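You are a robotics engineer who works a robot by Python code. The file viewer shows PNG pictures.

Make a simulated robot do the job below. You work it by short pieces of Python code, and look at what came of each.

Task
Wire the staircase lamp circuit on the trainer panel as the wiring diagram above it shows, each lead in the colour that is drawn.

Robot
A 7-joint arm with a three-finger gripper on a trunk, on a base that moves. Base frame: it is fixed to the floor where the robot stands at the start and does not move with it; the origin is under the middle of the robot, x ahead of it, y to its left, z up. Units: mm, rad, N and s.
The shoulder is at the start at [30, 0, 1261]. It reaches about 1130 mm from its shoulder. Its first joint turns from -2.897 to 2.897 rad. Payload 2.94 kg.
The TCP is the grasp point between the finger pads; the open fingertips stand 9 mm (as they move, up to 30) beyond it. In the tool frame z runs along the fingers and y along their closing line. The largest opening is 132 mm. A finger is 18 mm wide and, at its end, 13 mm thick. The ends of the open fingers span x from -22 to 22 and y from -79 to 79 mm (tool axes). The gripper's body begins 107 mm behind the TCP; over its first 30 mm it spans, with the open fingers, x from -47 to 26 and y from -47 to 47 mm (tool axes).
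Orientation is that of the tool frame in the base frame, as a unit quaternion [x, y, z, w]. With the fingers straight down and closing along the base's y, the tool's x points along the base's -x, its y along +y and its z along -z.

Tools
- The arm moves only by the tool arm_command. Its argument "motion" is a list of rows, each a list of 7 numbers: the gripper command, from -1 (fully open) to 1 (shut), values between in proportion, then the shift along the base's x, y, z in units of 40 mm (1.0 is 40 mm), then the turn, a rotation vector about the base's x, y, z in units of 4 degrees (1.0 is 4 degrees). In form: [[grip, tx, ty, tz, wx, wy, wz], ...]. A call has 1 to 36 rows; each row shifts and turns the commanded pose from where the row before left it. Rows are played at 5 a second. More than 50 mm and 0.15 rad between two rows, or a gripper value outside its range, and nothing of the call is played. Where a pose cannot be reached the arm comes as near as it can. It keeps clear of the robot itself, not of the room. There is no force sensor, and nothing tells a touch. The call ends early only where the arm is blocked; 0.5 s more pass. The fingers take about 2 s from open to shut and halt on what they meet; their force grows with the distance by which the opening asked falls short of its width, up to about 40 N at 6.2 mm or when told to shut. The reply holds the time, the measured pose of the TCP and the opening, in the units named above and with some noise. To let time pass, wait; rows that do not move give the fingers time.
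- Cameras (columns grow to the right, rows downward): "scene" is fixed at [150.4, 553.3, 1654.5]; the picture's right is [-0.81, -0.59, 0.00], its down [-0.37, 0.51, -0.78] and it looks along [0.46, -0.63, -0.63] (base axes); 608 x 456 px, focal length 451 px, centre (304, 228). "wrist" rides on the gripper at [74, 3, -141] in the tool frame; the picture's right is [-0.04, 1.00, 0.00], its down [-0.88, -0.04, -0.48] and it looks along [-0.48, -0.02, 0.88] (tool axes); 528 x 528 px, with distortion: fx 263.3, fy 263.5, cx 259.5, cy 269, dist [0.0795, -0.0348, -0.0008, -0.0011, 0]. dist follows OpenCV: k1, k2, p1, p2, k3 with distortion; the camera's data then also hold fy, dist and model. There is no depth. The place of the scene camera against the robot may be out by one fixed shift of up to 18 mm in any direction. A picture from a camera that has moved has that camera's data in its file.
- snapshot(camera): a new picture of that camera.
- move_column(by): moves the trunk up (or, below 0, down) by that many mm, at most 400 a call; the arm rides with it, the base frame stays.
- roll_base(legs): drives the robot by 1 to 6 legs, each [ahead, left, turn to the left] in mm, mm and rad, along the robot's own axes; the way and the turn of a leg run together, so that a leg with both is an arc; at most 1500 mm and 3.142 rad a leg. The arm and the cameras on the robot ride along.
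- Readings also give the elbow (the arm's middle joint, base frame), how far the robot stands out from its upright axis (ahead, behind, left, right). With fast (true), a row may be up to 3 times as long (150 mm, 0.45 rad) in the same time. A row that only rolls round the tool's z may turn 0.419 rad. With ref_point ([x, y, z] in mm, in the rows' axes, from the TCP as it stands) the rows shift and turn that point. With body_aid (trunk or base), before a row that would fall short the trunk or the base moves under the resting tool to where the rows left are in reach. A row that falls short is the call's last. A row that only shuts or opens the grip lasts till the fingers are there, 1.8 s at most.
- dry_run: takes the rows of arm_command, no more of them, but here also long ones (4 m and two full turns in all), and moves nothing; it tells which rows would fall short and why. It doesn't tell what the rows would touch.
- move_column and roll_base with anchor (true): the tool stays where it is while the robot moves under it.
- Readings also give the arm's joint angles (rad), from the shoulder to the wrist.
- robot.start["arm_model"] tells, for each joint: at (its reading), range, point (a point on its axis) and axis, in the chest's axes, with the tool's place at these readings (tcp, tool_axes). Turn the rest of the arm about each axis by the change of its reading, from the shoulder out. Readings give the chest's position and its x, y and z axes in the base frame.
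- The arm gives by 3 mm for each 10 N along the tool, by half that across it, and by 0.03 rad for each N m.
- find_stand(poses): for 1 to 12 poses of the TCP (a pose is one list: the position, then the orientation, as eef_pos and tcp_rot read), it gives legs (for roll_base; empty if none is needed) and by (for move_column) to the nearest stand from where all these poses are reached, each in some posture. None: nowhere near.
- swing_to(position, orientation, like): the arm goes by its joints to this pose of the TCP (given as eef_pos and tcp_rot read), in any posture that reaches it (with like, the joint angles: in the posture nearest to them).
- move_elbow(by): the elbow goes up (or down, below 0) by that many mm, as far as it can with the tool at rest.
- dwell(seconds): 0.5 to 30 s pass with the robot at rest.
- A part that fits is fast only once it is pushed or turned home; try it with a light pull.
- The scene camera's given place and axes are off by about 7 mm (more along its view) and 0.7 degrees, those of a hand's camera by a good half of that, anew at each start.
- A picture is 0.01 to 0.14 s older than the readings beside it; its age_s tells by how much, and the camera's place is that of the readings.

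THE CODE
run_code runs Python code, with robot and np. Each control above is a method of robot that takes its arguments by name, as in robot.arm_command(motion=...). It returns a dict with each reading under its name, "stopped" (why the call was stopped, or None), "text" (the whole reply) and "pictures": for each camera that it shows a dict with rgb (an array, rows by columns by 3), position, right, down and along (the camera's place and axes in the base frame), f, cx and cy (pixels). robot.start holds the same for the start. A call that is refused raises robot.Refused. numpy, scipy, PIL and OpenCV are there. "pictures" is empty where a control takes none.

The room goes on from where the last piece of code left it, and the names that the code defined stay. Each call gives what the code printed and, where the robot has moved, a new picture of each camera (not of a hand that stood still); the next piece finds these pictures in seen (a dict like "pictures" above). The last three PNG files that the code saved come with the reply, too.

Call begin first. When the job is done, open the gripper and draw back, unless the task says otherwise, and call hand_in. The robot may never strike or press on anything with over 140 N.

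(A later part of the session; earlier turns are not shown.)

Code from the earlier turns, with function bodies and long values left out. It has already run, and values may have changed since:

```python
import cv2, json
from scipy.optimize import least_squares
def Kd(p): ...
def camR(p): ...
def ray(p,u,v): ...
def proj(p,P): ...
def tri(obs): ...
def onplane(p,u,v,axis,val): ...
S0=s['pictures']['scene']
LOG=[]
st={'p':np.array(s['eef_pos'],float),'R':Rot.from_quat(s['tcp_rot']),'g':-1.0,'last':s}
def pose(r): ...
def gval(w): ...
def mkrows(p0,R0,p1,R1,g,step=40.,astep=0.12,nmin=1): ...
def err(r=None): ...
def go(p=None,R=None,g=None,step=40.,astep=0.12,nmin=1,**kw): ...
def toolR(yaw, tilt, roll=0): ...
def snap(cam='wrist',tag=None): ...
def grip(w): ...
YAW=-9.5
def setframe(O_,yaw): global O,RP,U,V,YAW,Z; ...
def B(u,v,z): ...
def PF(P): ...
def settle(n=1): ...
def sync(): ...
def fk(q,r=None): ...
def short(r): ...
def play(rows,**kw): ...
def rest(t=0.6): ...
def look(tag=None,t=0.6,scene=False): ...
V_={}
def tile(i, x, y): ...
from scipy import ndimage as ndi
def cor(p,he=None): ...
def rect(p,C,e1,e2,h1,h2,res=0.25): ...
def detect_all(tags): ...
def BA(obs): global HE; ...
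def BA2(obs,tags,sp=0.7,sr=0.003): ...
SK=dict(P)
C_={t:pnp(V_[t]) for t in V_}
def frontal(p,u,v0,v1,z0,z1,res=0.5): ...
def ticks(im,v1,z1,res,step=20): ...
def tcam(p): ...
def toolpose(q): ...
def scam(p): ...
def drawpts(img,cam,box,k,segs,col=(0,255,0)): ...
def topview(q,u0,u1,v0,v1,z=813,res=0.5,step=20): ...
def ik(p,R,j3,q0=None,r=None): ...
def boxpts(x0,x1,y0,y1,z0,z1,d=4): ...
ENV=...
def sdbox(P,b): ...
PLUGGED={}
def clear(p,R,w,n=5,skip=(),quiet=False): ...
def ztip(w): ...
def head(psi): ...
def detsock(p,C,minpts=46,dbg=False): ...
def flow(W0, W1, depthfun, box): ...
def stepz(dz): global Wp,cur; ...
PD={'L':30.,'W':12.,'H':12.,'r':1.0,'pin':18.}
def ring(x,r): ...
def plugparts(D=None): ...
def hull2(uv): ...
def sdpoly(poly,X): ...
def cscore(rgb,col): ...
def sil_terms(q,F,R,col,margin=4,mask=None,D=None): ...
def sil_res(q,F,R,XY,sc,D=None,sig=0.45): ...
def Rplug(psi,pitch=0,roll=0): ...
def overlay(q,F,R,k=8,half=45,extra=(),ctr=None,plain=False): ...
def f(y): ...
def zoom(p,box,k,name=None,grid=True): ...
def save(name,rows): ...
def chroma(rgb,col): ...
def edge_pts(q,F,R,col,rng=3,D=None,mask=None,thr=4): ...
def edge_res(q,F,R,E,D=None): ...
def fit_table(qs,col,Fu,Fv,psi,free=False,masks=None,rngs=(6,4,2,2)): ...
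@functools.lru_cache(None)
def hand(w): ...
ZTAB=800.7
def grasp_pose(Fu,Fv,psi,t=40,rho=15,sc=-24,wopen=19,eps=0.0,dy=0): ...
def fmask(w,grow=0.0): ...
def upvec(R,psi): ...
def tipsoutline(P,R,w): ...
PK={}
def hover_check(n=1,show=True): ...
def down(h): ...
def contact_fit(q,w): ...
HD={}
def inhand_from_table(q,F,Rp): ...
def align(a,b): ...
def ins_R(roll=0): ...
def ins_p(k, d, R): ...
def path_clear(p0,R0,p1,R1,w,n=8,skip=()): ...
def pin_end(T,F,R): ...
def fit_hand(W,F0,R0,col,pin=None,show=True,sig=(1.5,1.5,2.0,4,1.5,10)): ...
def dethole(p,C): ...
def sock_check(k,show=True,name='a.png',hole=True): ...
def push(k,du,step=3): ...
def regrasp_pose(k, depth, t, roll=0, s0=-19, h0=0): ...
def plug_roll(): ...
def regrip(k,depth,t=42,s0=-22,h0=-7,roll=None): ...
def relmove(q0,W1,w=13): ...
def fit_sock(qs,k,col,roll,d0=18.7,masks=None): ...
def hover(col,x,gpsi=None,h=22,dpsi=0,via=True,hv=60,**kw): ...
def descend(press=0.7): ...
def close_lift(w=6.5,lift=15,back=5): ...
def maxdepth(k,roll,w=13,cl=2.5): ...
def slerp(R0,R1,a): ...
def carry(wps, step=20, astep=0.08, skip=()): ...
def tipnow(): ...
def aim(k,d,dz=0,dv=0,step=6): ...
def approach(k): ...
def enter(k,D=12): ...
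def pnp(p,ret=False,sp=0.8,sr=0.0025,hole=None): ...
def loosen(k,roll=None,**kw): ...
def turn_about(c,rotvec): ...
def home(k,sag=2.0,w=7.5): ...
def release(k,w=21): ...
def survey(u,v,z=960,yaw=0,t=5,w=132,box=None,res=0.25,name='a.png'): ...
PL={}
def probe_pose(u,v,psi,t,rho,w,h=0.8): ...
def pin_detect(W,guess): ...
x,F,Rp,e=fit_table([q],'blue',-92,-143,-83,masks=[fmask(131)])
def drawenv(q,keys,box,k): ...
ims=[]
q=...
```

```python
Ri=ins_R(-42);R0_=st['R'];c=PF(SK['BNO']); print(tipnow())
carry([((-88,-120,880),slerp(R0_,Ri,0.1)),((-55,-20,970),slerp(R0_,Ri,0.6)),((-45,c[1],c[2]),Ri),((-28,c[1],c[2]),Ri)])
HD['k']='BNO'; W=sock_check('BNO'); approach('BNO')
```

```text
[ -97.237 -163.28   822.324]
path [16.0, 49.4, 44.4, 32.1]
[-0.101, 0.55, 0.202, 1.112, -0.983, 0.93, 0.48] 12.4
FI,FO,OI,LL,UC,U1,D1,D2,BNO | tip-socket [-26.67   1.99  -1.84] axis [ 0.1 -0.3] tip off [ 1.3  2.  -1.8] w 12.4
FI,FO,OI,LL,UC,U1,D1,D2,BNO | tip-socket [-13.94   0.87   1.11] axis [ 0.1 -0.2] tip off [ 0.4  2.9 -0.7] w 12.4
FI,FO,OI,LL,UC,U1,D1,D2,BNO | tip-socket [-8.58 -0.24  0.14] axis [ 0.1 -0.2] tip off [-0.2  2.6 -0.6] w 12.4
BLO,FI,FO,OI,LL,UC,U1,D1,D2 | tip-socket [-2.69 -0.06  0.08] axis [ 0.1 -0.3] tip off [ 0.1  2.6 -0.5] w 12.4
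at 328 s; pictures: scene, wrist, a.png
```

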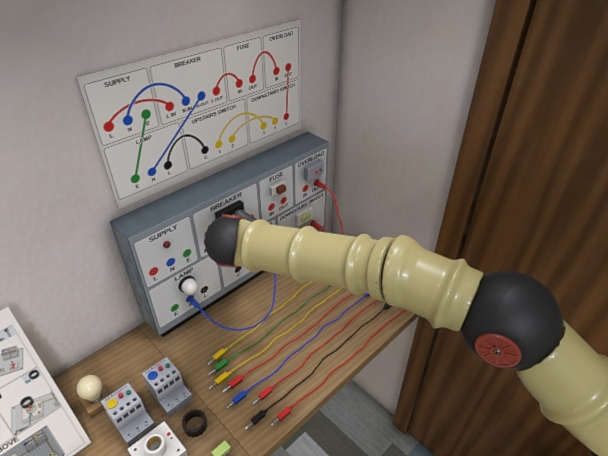

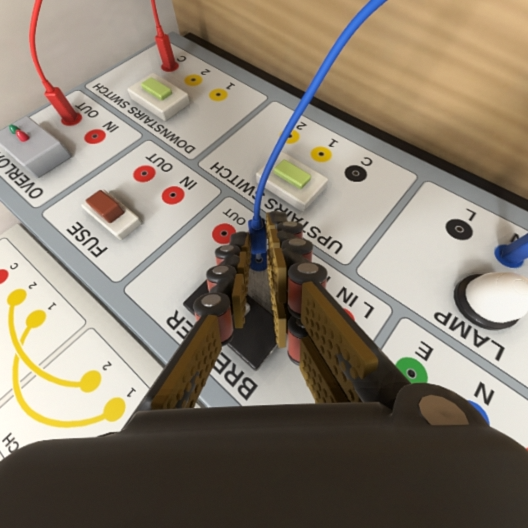

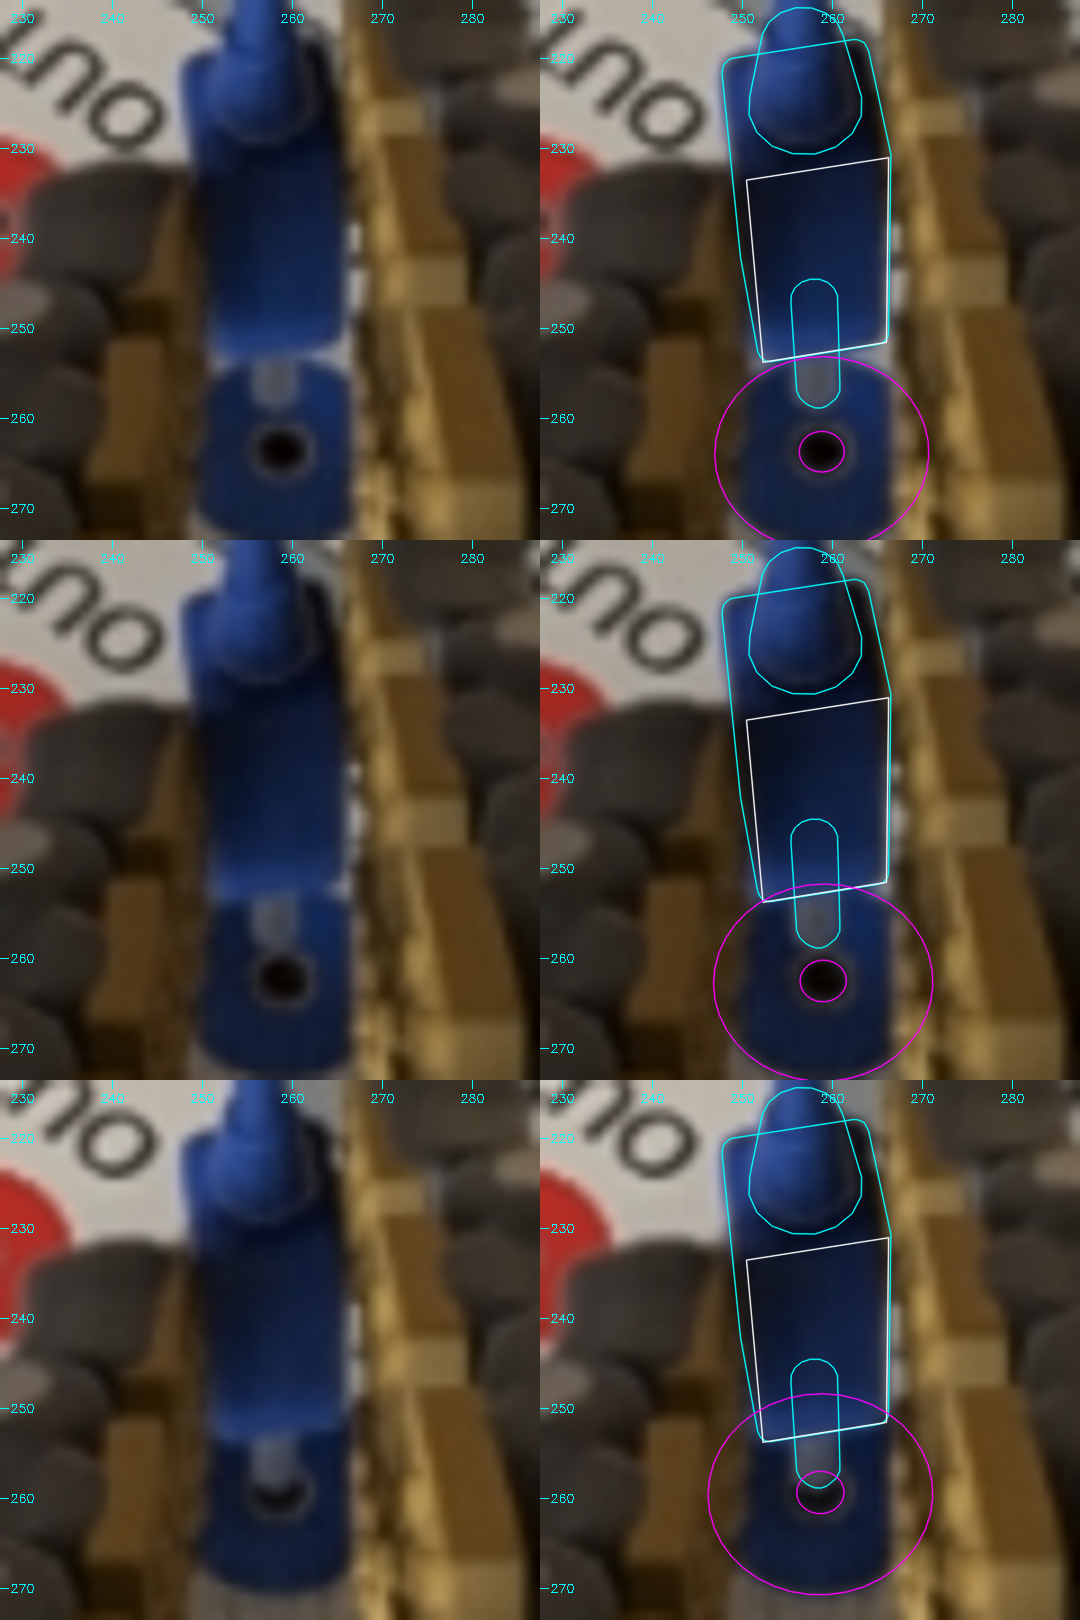

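```python
def enter(k,D=12):
    u0=HD['toff']@U; HD['u0']=u0; ims=[aim(k,1.0,step=3)]; ok=True
    while HD['e'][0]<D-1.2:
        lag=u0-HD['toff']@U
        if lag>2.9: print('LAG',lag); ok=False; break
        ims.append(push(k,min(3.5,D-HD['e'][0])))
    save('b.png',[ims[0],ims[-1]]); return ok
if enter('BNO',12):
    P,R=toolpose(HD['q']); clear(P,R,18,3)
    loosen('BNO',roll=-45)
```

```text
BLO,FI,FO,OI,LL,UC,U1,D1,D2 | tip-socket [ 0.54  0.02 -0.06] axis [ 0.2 -0.2] tip off [-0.3  2.6 -0.6] w 12.4
BLO,FI,FO,OI,LL,UC,U1,D1,D2 | tip-socket [ 3.61 -0.04 -0.13] axis [ 0.2 -0.2] tip off [-0.8  2.5 -0.6] w 12.4
BLO,FI,FO,OI,LL,UC,U1,D1,D2 | tip-socket [ 6.9  -0.1  -0.22] axis [ 0.1 -0.4] tip off [-1.   2.5 -0.7] w 12.4
BLO,FI,FO,OI,LL,UC,U1,D1,D2 | tip-socket [ 9.79 -0.13 -0.2 ] axis [ 0.  -0.4] tip off [-1.6  2.4 -0.7] w 12.4
SE,BLO,FI,FO,OI,LL,UC,U1,D1,D2 | tip-socket [11.15 -0.13 -0.27] axis [-0.2 -0.4] tip off [-2.4  2.4 -0.8] w 12.4
clear: [(5.1, 'T', 'lever'), (5.9, 'Btip', 'panel'), (6.3, 'Ttip', 'brk')]
BLO,FI,FO,OI,LL,UC,U1,D1,D2 | tip-socket [11.03 -0.61 -0.27] axis [ 0.1 -0.3] tip off [ 0.   2.  -0.8] w 18.2
roll -45 clear: [(5.7, 'Btip', 'panel'), (14.2, 'T', 'lever'), (14.4, 'Ttip', 'brk'), (14.5, 'T', 'brk')]
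FI,FO,OI,LL,UC,U1,U2,D1,D2 | tip-socket [11.24  0.93 -0.3 ] axis [ 0.2 -0.3] tip off [ 0.1  2.9 -1.1] w 18.2
at 338 s; pictures: scene, wrist, b.png, a.png
```

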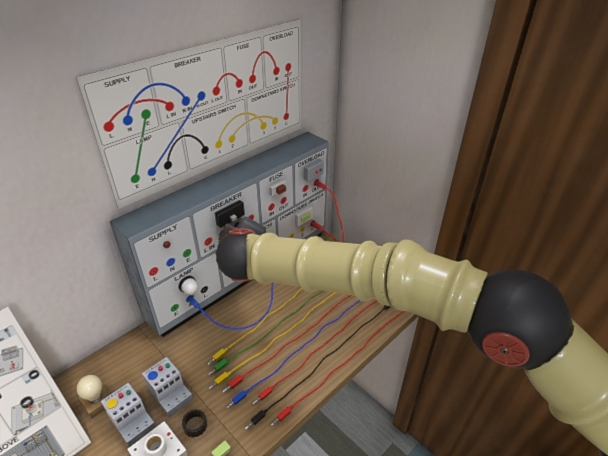

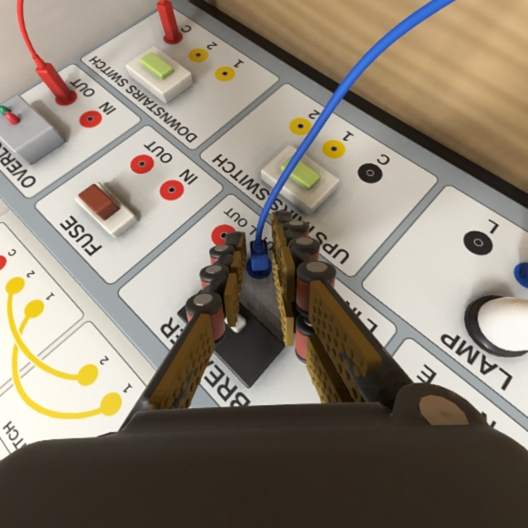

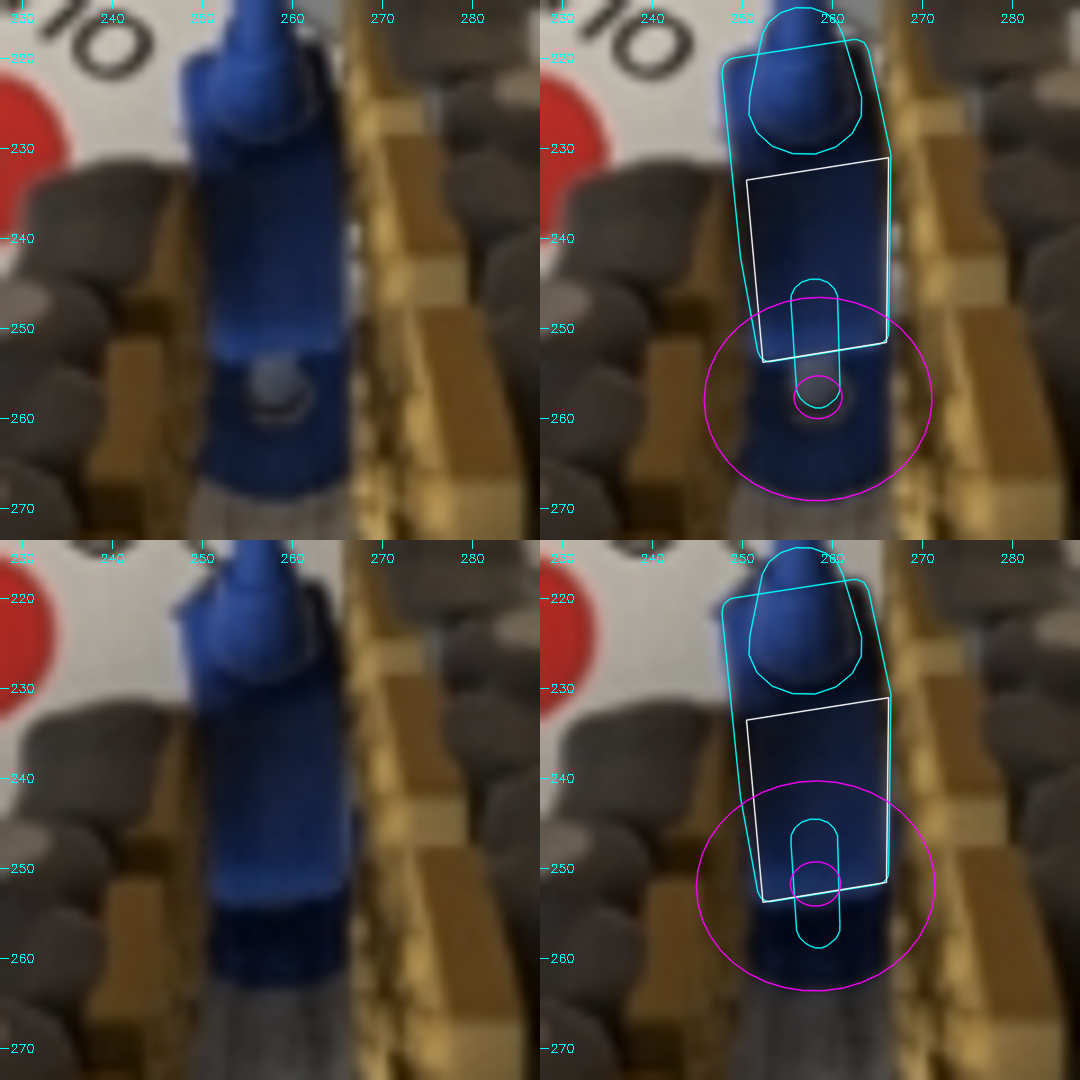

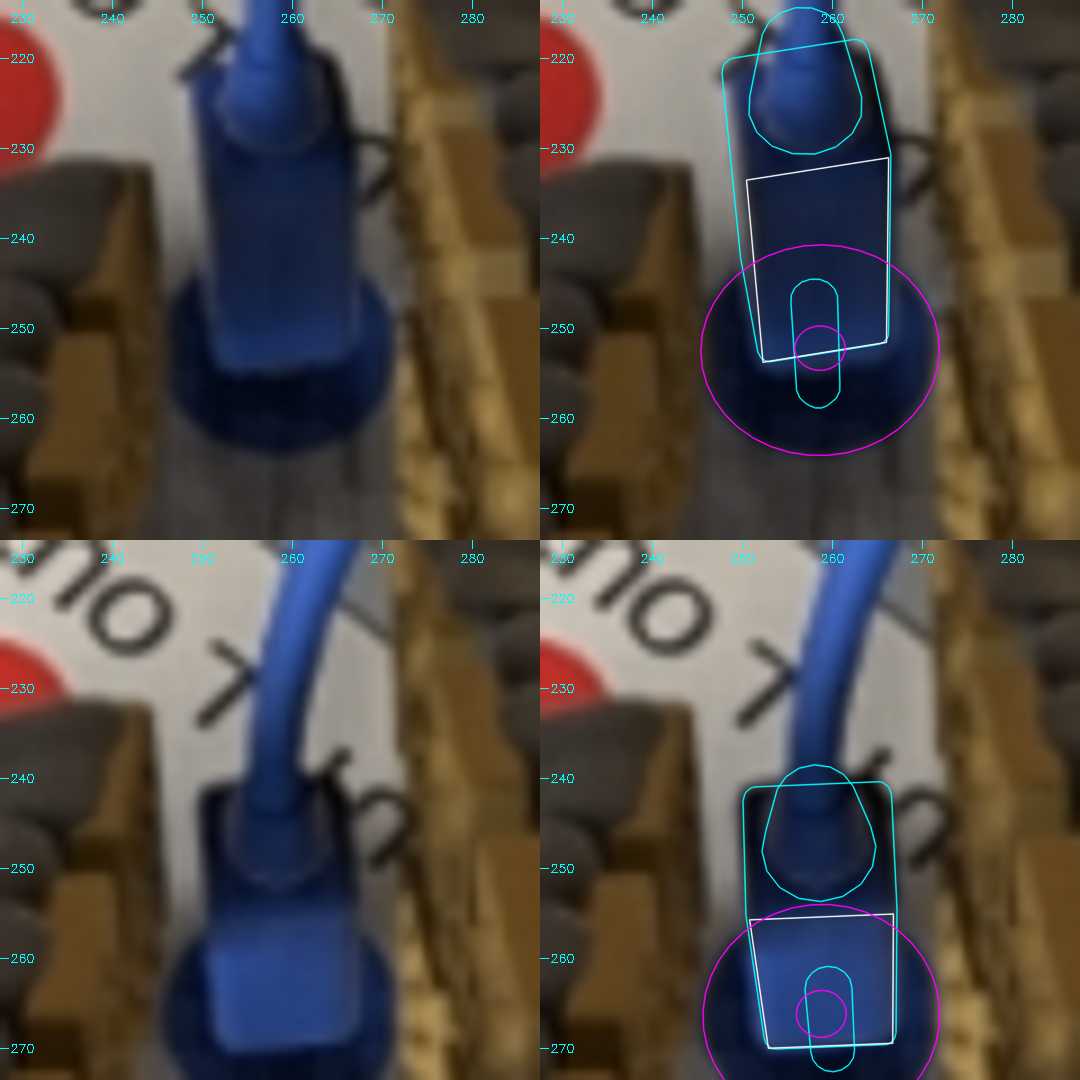

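```python
def home(k,sag=0,w=7.5):
    e=HD['e']; go(st['p']-V*e[1]-Z*e[2])
    grip(w)
    if sag: turn_about(SK[k]-HD['off'],st['R'].apply([0,1,0])*np.radians(sag))
    sock_check(k,hole=False,show=False); ims=[HD['img']]; q0=HD['q']; cmd=0; D=HD['e'][0]; prev=0; log=[]; still=0
    while True:
        du=3.0 if cmd<6 else 2.0
        go(st['p']+U*du,step=3); cmd+=du; W=look(); m,n=relmove(q0,W); log.append((cmd,round(float(m[0]),1)))
        still=still+1 if m[0]-prev<0.35 else 0; prev=m[0]
        if (still>=1 and cmd-m[0]>=5) or cmd-m[0]>7.5 or cmd>16: break
    lag=cmd-prev; sock_check(k,hole=False,show=False); ims.append(HD['img']); Dend=HD['e'][0]
    go(st['p']-U*(lag+1.5),step=3); m2,n=relmove(q0,look())
    go(st['p']+U*5,step=3); m3,n=relmove(q0,look()); go(st['p']-U*3,step=3)
    print('push log (asked, moved)',log,'depth',round(D,1),'->',round(D+prev,1),round(Dend,1),'pull moved',round(m2[0]-prev,2),'after',round(m3[0]-prev,2),'n',n)
    save('b.png',ims); return D+prev>17 and still>=1 and abs(m2[0]-prev)<0.6
def release(k,w=20,upf=1.0):
    R=st['R']; up=np.cross(U,R.apply([0,1,0]))*upf; PLUGGED[k]=HD['col']; HD['k']=None
    p1=st['p']-U*14+up*12; p2=p1-U*35+up*30
    c=path_clear(st['p']+HD['off'],R,p1+HD['off'],R,w,2,skip=(k,))+path_clear(p1+HD['off'],R,p2+HD['off'],R,w,2,skip=(k,)); print('retreat',c); assert min(c)>1.5
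    grip(w); play(mkrows(st['p'],R,p1,R,st['g'],8)+mkrows(p1,R,p2,R,st['g'],15))
if home('BNO'):
    release('BNO'); go(st['p']+Z*30-U*60)
    q=survey(-215,120,1010,t=15,w=132,box=(-260,0,-280,300),res=0.5)
```

```text
FI,FO,OI,LL,UC,U1,U2,D1,D2 | tip-socket [11.51 -0.19  0.43] axis [0.3 0.3] tip off [ 0.4  2.7 -0.7] w 11.9
BLO,FI,FO,OI,LL,UC,U1,U2,D1,D2 | tip-socket [16.94 -0.25  0.4 ] axis [-0.1 -0.2] tip off [-6.2  2.6 -0.7] w 11.9
push log (asked, moved) [(3.0, 0.1), (6.0, 3.7), (8.0, 5.3), (10.0, 5.4), (12.0, 5.4)] depth 11.5 -> 16.9 16.9 pull moved -0.04 after -0.05 n 120
at 349 s; pictures: scene, wrist, b.png
```

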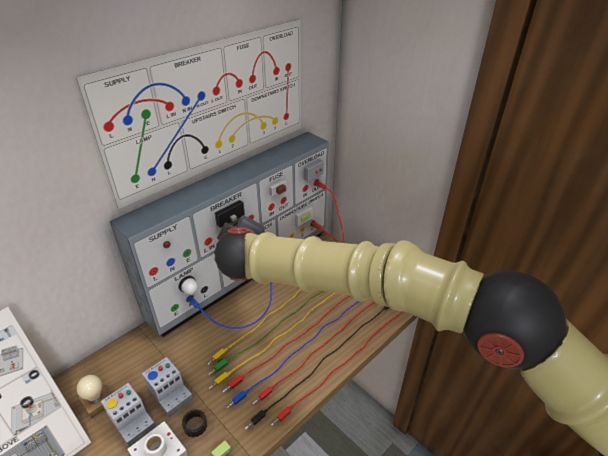

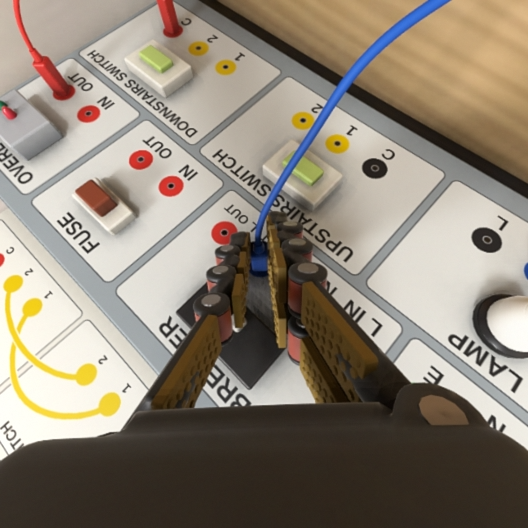

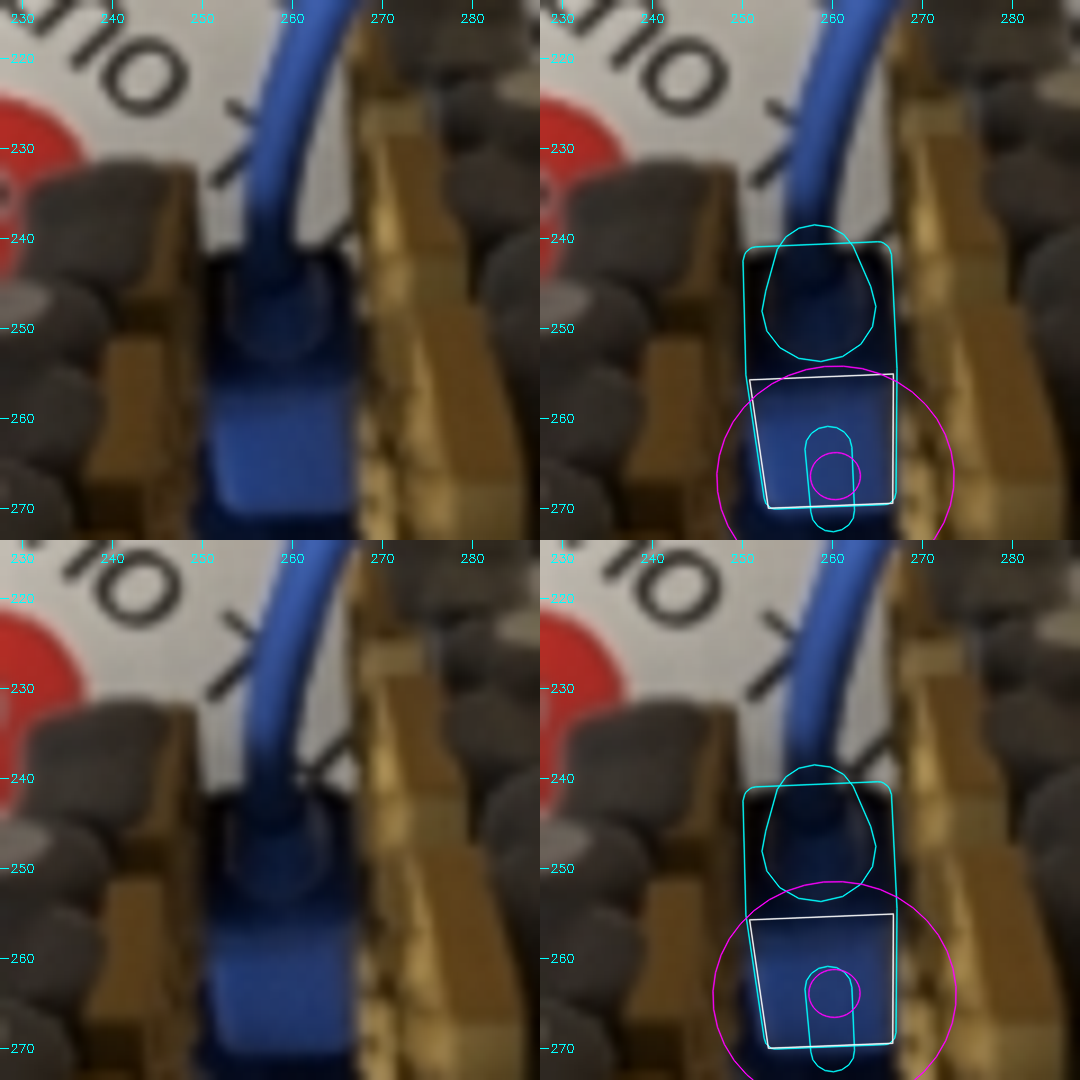

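```python
def fit_sock(qs,k,col,roll,d0=18.7):
    x=np.array([d0,roll,0,0.]); a=np.linspace(0,2*np.pi,30)
    def mk(y): R=Rplug(y[2],y[3],y[1]); return SK[k]+R.apply([y[0]-PD['pin'],0,0]),R
    Ms=[]
    for q in qs:
        m=fmask(q['r']['grip_width']).astype(np.uint8)
        cv2.fillConvexPoly(m,np.round(hull2(proj(q,SK[k]+np.outer(13*np.cos(a),V)+np.outer(13*np.sin(a),Z)))).astype(np.int32),0); Ms.append(m>0)
    for rg in(3,2,2):
        T=[edge_pts(q,*mk(x),col,rg,mask=m) for q,m in zip(qs,Ms)]
        sol=least_squares(lambda y:np.concatenate([edge_res(q,*mk(y),t) for q,t in zip(qs,T)]+[(y-[d0,roll,0,0])*[.02,.05,.4,.4]]),x,loss='soft_l1',f_scale=.3);x=sol.x
    return x,*mk(x)
release('BNO'); go(st['p']+Z*20-U*30)
p,R=B(-70,135,1060),toolR(YAW-65,25); print(path_clear(st['p'],st['R'],p,R,60))
go(p,R,gval(70)); Ws=look(scene=True); q,n=pnp(Ws,True); print(n)
x,F,Rp=fit_sock([q],'BNO','blue',-45); print(x); save('a.png',[overlay(q,F,Rp,9,35,plain=True)])
```

```text
retreat [12.5, 17.5, 21.5, 21.5, 25.6, 37.6]
[62.4, 56.4, 50.2, 42.5, 36.2, 31.3, 28.0, 23.1, 16.3]
STOPPED clock: 356.2
eef_pos: [691.8, 68.6, 1065.5]
tcp_rot: [0.404, 0.858, -0.223, 0.225]
grip_width: 69.7
joint angles: [-0.147, 1.056, -0.099, 0.38, -0.632, 1.635, 0.934]
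elbow: [243.1, 160.0, 1148.9]
out of reach, approached as far as the arm can: row 10 (row 10: the arm is stretched; short by 7.0 mm and 0.105 rad)
joints allow a turn about the tool's z of: [2.094, -3.84]
trunk travel left (down, up): [-7.0, 533.0]
robot x, y, heading: [-185.4, 103.3, -0.001]
stands out: [934.0, 292.0, 276.0, 272.0]
chest position: [-178.4, 102.8, 944.5]
chest axes: [[1.0, 0.001, -0.0069], [-0.001, 1.0, -0.0016], [0.0069, 0.0016, 1.0]]
Traceback (most recent call last):
  File "code71", line 15, in <module>
    go(p,R,gval(70)); Ws=look(scene=True); q,n=pnp(Ws,True); print(n)
    ~~^^^^^^^^^^^^^^
  File "code3", line 25, in go
    return play(mkrows(st['p'],st['R'],p,R,g,step,astep,nmin),**kw)
  File "code7", line 11, in play
    print('STOPPED',r['text']); sync(); raise RuntimeError('stopped')
                                        ^^^^^^^^^^^^^^^^^^^^^^^^^^^^^
RuntimeError: stopped
at 356 s; pictures: scene, wrist
```

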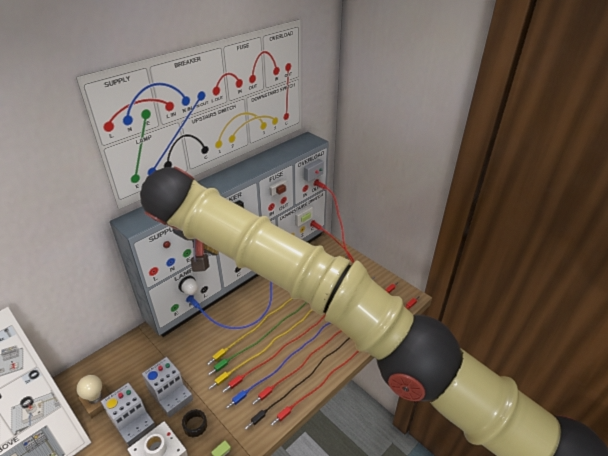

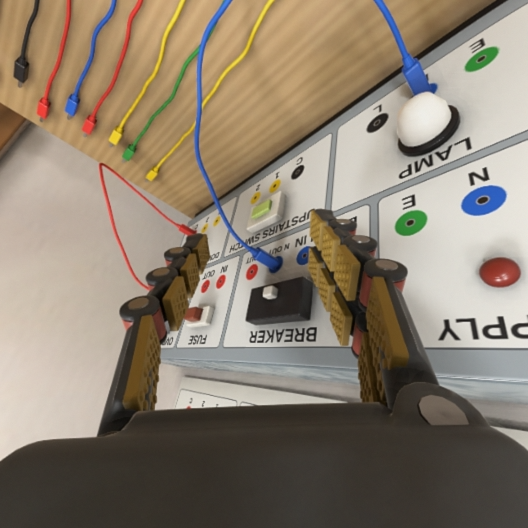

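```python
Ws=look(scene=True); q,n=pnp(Ws,True); print(n)
x,F,Rp=fit_sock([q],'BNO','blue',-47); print(x); a=overlay(q,F,Rp,12,25,plain=True)
x,F,Rp=fit_sock([q],'LN','blue',75); print(x); b=overlay(q,F,Rp,8,37,plain=True); save('a.png',[a,b])
sync(); p,R=B(-200,150,1020),toolR(YAW-10,15); print(path_clear(st['p'],st['R'],p,R,70)); go(p,R)
q2=survey(-215,150,990,t=12,w=132,box=(-260,0,-280,300),res=0.5,name='b.png')
```

```text
['SN', 'SE', 'BLO', 'FI', 'FO', 'LE', 'LL', 'UC', 'U1', 'U2', 'D2']
[ 18.734 -52.27    0.489  -1.969]
[16.761 77.329 -0.243  0.049]
[28.9, 44.6, 60.7, 77.1, 93.1, 107.7, 118.2, 129.0, 141.8]
['LE', 'LL', 'UC', 'U1', 'U2']
at 362 s; pictures: scene, wrist, a.png, b.png
```

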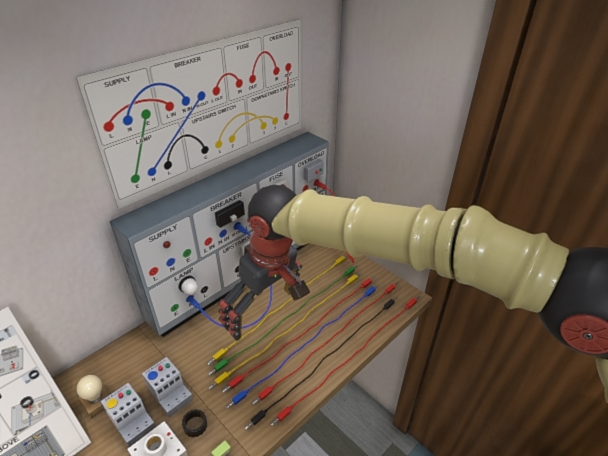

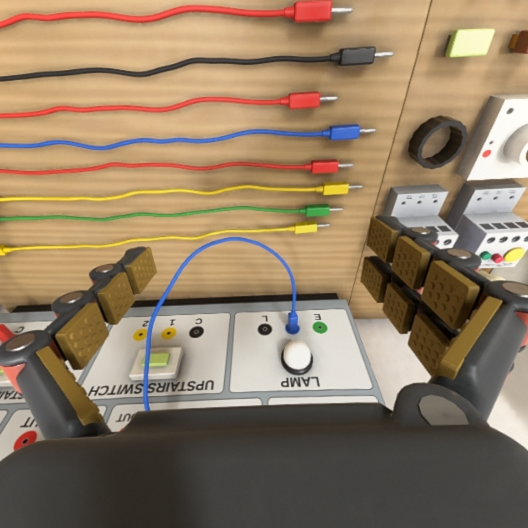

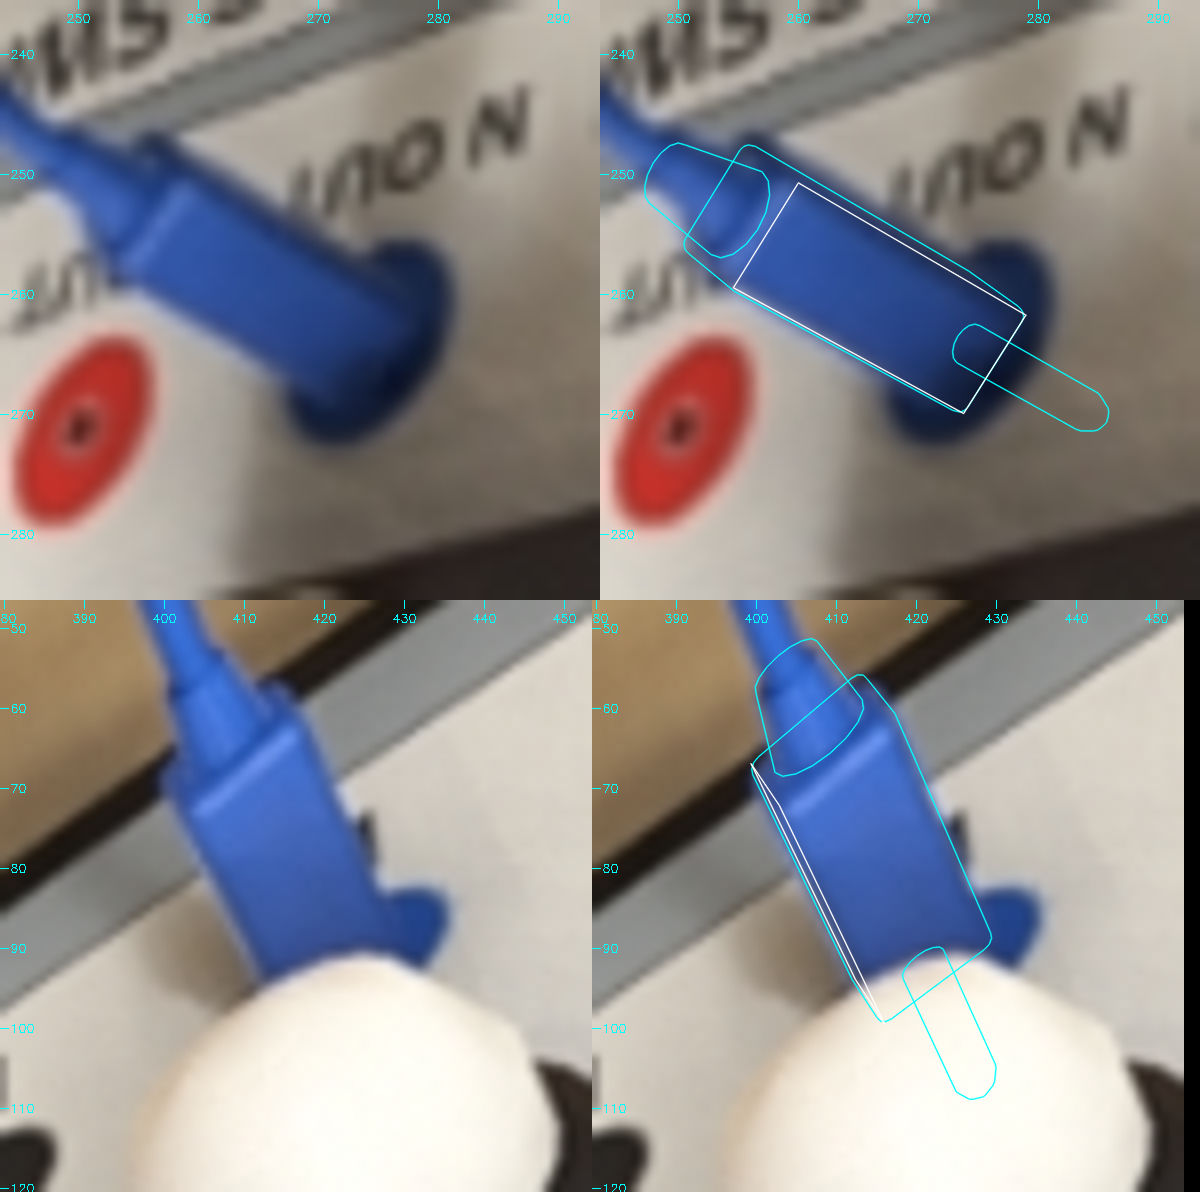

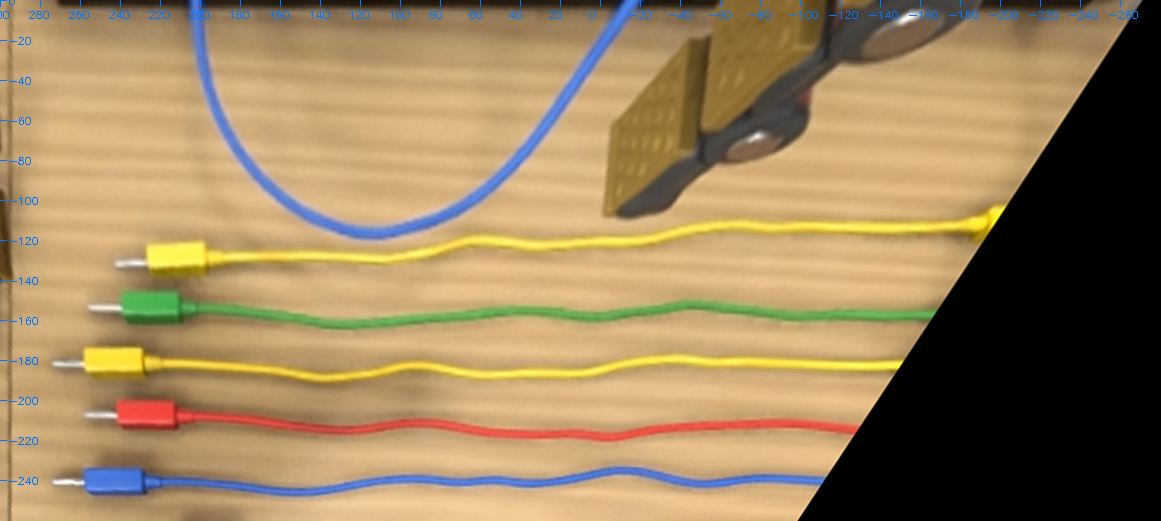

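```python
CAB={}
def cmask(rgb,col):
    a=rgb.astype(float);R,Gc,Bc=a[...,0],a[...,1],a[...,2];t=R+Gc+Bc+20
    return {'red':(R-Gc)/t>0.22,'blue':(Bc-R)/t>0.10,'green':(Gc-R)/t>0.08,'yellow':((Gc-Bc)/t>0.21)&(R>130),'black':(a.max(2)<70)}[col]
def trace(k0,k1,col,views,apex,n=21,L=369.):
    a=SK[k0]-U*38;b=SK[k1]-U*38;ap=B(*apex)
    from scipy.interpolate import CubicSpline
    P=CubicSpline([0,.5,1],[a,ap,b],bc_type=((1,-U*350),(1,U*350)))(np.linspace(0,1,n))
    DT=[(q,ndi.distance_transform_edt(~cmask(q['rgb'],col)),(fmask(q['r']['grip_width']) if 'r' in q else None)) for q in views]
    def f(x,fs):
        P=np.vstack([a,x.reshape(-1,3),b]);M=np.vstack([P,(P[1:]+P[:-1])/2]);o=[]
        for q,d,m in DT:
            uv=proj(q,M);ins=(uv[:,0]>0)&(uv[:,0]<d.shape[1]-1)&(uv[:,1]>0)&(uv[:,1]<d.shape[0]-1)&(((M-q['position'])@q['along'])>40)
            c=np.clip(uv,0,[d.shape[1]-1,d.shape[0]-1]);v=ndi.map_coordinates(d,[c[:,1],c[:,0]],order=1)
            if m is not None: ins&=m[c[:,1].astype(int),c[:,0].astype(int)]
            o.append(np.where(ins,np.sqrt(np.log1p((v/fs)**2)),0.3))
        E=np.vstack([a+U*L/(n-1),P,b+U*L/(n-1)])
        o+=[(np.linalg.norm(np.diff(P,axis=0),axis=1)-L/(n-1))*0.5,np.diff(E,2,axis=0).ravel()*0.12,np.minimum(P[:,2]-803,0)*0.5]
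        return np.concatenate(o)
    x=P[1:-1].ravel()
    for fs in(15,6,2.5): x=least_squares(f,x,args=(fs,),max_nfev=25).x
    CAB[k0+'-'+k1]=np.vstack([a,x.reshape(-1,3),b]); print(k0,k1,PF(CAB[k0+'-'+k1])[::2].round().astype(int).tolist())
def showcab(views,name='c.png'):
    ims=[]
    for q in views:
        im=np.ascontiguousarray(q['rgb']).copy()
        for P in CAB.values():
            for uv in proj(q,P[((P-q['position'])@q['along'])>60]): 
                if np.abs(uv).max()<2000: cv2.circle(im,tuple(uv.round().astype(int)),2,(255,255,255),1)
        ims.append(np.pad(im,((0,528-im.shape[0]),(0,0),(0,0))))
    save(name,[ims])
def cabclear(p,R,w,n=3):
    from scipy.spatial import cKDTree
    out=[]
    for k,P in CAB.items():
        t=cKDTree(np.vstack([P[:-1]+(P[1:]-P[:-1])*a for a in np.linspace(0,1,6)]))
        for nm,pts in hand(w).items(): out.append((round(float(t.query(p+R.apply(pts))[0].min())),nm,k))
    return sorted(out)[:n]
vs=[q,q2,scam(q2['S'])]
trace('LN','BNO','blue',vs,(-150,110,850)); trace('DC','OO','red',[q,scam(q['S'])],(-178,-176,868)); showcab(vs)
x,F,Rp,e=fit_table([q2],'yellow',-128,227,93,masks=[fmask(131)]); print(x,e); PL['y3L']=x
for t,rho,psi in((37,6,93),(37,6,88),(36,4,90)):
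    p,R,dep=grasp_pose(x[0],x[1],psi,t,rho); print(t,rho,round(psi),round(dep,1),cabclear(p,R,18),end=' '); clear(p,R,18,3,skip=('table',))
```

```text
LN BNO [[-38, 192, 876], [-75, 192, 871], [-110, 182, 866], [-138, 157, 864], [-156, 126, 870], [-159, 94, 888], [-147, 70, 913], [-129, 53, 942], [-104, 44, 970], [-73, 41, 994], [-38, 40, 1006]]
DC OO [[-38, -210, 876], [-75, -211, 868], [-111, -208, 861], [-145, -194, 861], [-169, -176, 880], [-165, -158, 911], [-145, -150, 941], [-122, -165, 966], [-99, -191, 981], [-72, -213, 996], [-38, -222, 1006]]
[-128.163  226.419   93.36 ] (41, 0.18)
37 6 93 4.5 [(0, 'A', 'LN-BNO'), (1, 'T', 'LN-BNO'), (2, 'wrist', 'LN-BNO')] clear: [(11.9, 'wrist', 'BNO'), (15.9, 'wrist', 'lever'), (24.8, 'wrist', 'brk')]
37 6 88 4.5 [(1, 'A', 'LN-BNO'), (1, 'T', 'LN-BNO'), (2, 'wrist', 'LN-BNO')] clear: [(26.6, 'wrist', 'BNO'), (32.5, 'wrist', 'lever'), (41.9, 'wrist', 'brk')]
36 4 90 4.1 [(1, 'A', 'LN-BNO'), (1, 'T', 'LN-BNO'), (1, 'cam', 'LN-BNO')] clear: [(29.3, 'wrist', 'BNO'), (33.3, 'wrist', 'lever'), (43.3, 'wrist', 'brk')]
at 362 s; pictures: c.png
```

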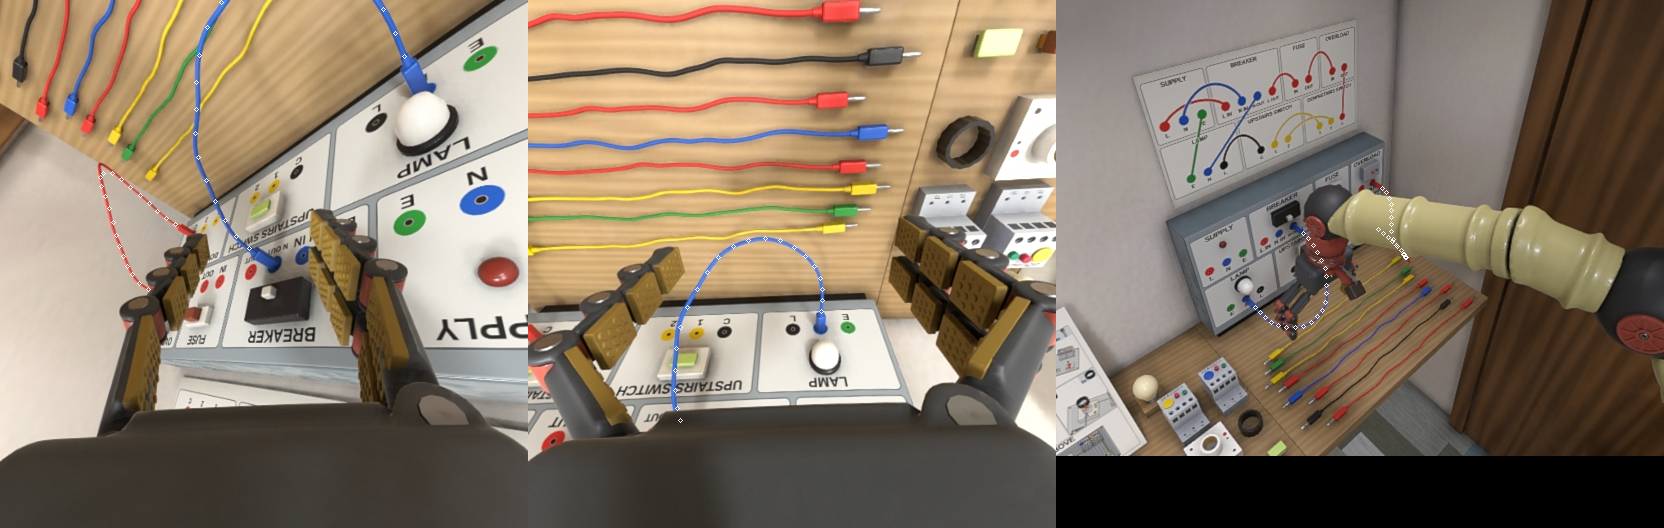

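```python
print('bulb',PF(tri([(C_['c0'],465,229),(C_['c6'],478,218),(scam(S0),89,387)])[0]))
for nm,a,b in(('top corner far right',(446,181),(396,207.5)),('top corner near right',(511,143),(391,183)),('blue button',(499,179),(431,202))):
    X,e=tri([(C_['c6'],*a),(C_['c0'],*b)]); print(nm,PF(X),e)
save('a.png',[topview(C_['c0'],-400,100,200,500,z=801,res=0.6,step=40)])
save('b.png',[zoom(C_['c0'],(370,80,528,260),6)])
```

```text
bulb [-44.52  454.218 855.298]
top corner far right [-108.279  294.793  875.584] [3.5, 3.5]
top corner near right [-162.368  264.427  892.012] [2.4, 2.4]
blue button [-115.495  353.529  868.614] [0.6, 0.6]
at 362 s; pictures: a.png, b.png
```

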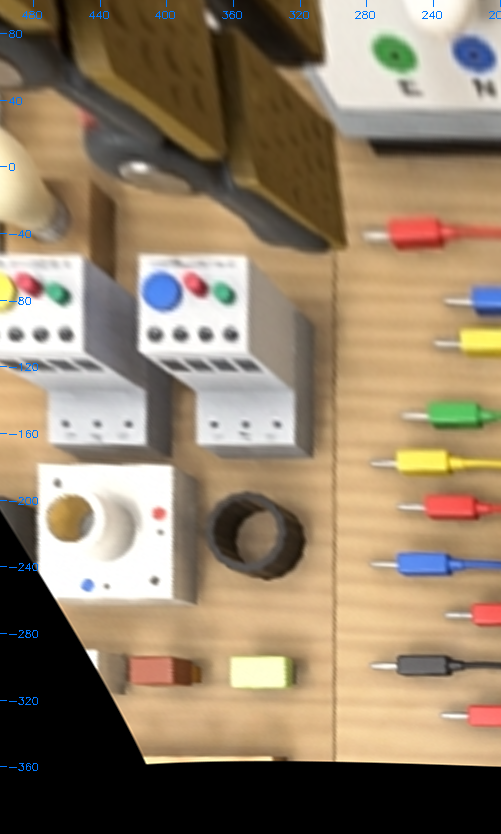

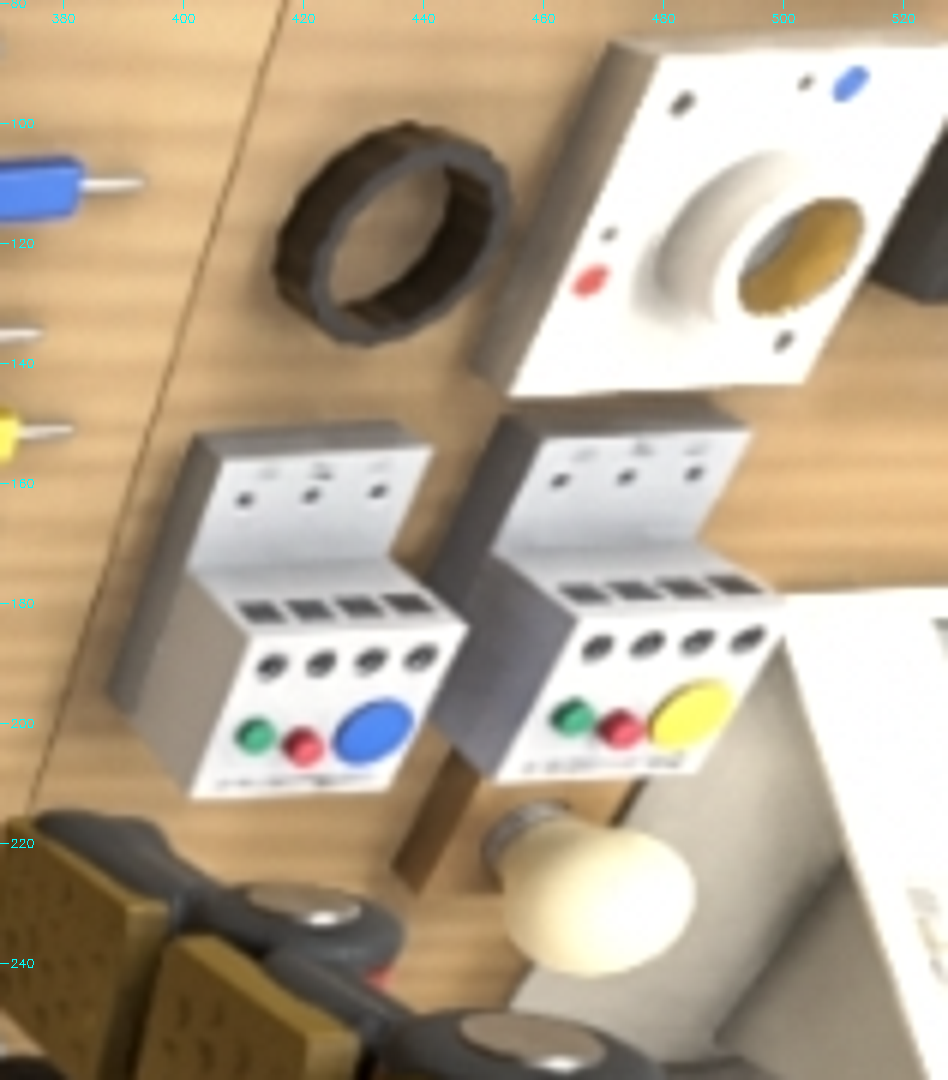

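```python
ENV['contactor']=(-178,-86,308,460,790,876); ENV['ringpart']=(-262,-185,313,460,790,850); ENV['loosebulb']=(-80,-10,415,490,790,890)
r=robot.roll_base(legs=[[70,-10,0]],anchor=True); st['last']=r; print(r['robot x, y, heading'],r['joint angles'],r['stopped']); rest(); print(err()); 
def vpose(x,flip,s=-22,t=0,w=17,h=0.6,dy=0,rho=0):
    R=toolR(YAW+x[2]+(180 if flip=='+' else -180 if flip=='-' else 0),t,rho)
    p=B(x[0],x[1],ZTAB)+head(x[2])*s+head(x[2]+90)*dy-R.apply([0,0,ztip(w)])
    low=min((p+R.apply(hand(w)[k]))[:,2].min() for k in('Atip','Btip','Ttip'))
    return p+Z*(ZTAB+h-low),R
x=PL['y3L']; kw=dict(flip='-',s=-25.5,t=8,w=17,dy=-0.7)
p,R=vpose(x,**kw); clear(p,R,17,4); print(cabclear(p,R,17))
x2=(-95,268,50); p2,R2=vpose(x2,**kw); clear(p2,R2,17,5); print(cabclear(p2,R2,17))
pg,Rg,_=grasp_pose(*x2,38,8); clear(pg,Rg,19,5); print(cabclear(pg,Rg,19))
print(path_clear(st['p'],st['R'],p+Z*120+V*25,R,17))
go(p+Z*120+V*25,R,gval(17)); r=go(p+Z*25+V*10,step=25); print(r['joint angles'])
def vcheck(col,x,kw):
    W=look(); q,ns=pnp(W,True); P,R=toolpose(q)
    x,F,Rp,e=fit_table([q],col,*x,masks=[fmask(W['r']['grip_width'])],rngs=(4,3,2,2)); pg,Rg=vpose(x,**kw)
    PK.update(q=q,fit=x,pg=pg,Rg=Rg,off=P-st['p'],col=col); print(ns,x,e,'to go',(pg-P)@RP)
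    save('a.png',[overlay(q,F,Rp,7,48,tipsoutline(pg,Rg,kw['w']),plain=True)])
vcheck('yellow',x,kw)
```

```text
[-114.3, 91.3, -0.001] [-0.063, 0.201, 0.311, 1.379, -0.056, 1.045, 0.251] None
(array([-1.859,  0.131, -3.6  ]), array([-0.165, -0.083, -0.134]))
clear: [(0.6, 'Atip', 'table'), (2.4, 'Ttip', 'table'), (4.2, 'Btip', 'table'), (22.2, 'A', 'table')]
[(2, 'B', 'LN-BNO'), (27, 'A', 'LN-BNO'), (29, 'T', 'LN-BNO')]
clear: [(0.6, 'Atip', 'table'), (2.4, 'Ttip', 'table'), (4.2, 'Btip', 'table'), (22.2, 'A', 'table'), (24.1, 'T', 'table')]
[(31, 'B', 'LN-BNO'), (49, 'A', 'LN-BNO'), (51, 'Btip', 'LN-BNO')]
clear: [(0.0, 'Atip', 'table'), (3.5, 'Ttip', 'table'), (15.9, 'Btip', 'table'), (18.3, 'A', 'table'), (20.1, 'T', 'table')]
[(5, 'T', 'LN-BNO'), (31, 'cam', 'LN-BNO'), (32, 'palm', 'LN-BNO')]
[154.3, 138.6, 124.1, 110.7, 98.6, 87.9, 78.5, 70.7, 64.1]
[-0.15, 0.716, 0.239, 0.93, -0.143, 1.293, 1.873]
['LL'] [-127.283  225.027   93.518] (73, 0.44) to go [  1.197 -10.841 -21.068]
at 370 s; pictures: scene, wrist, a.png
```

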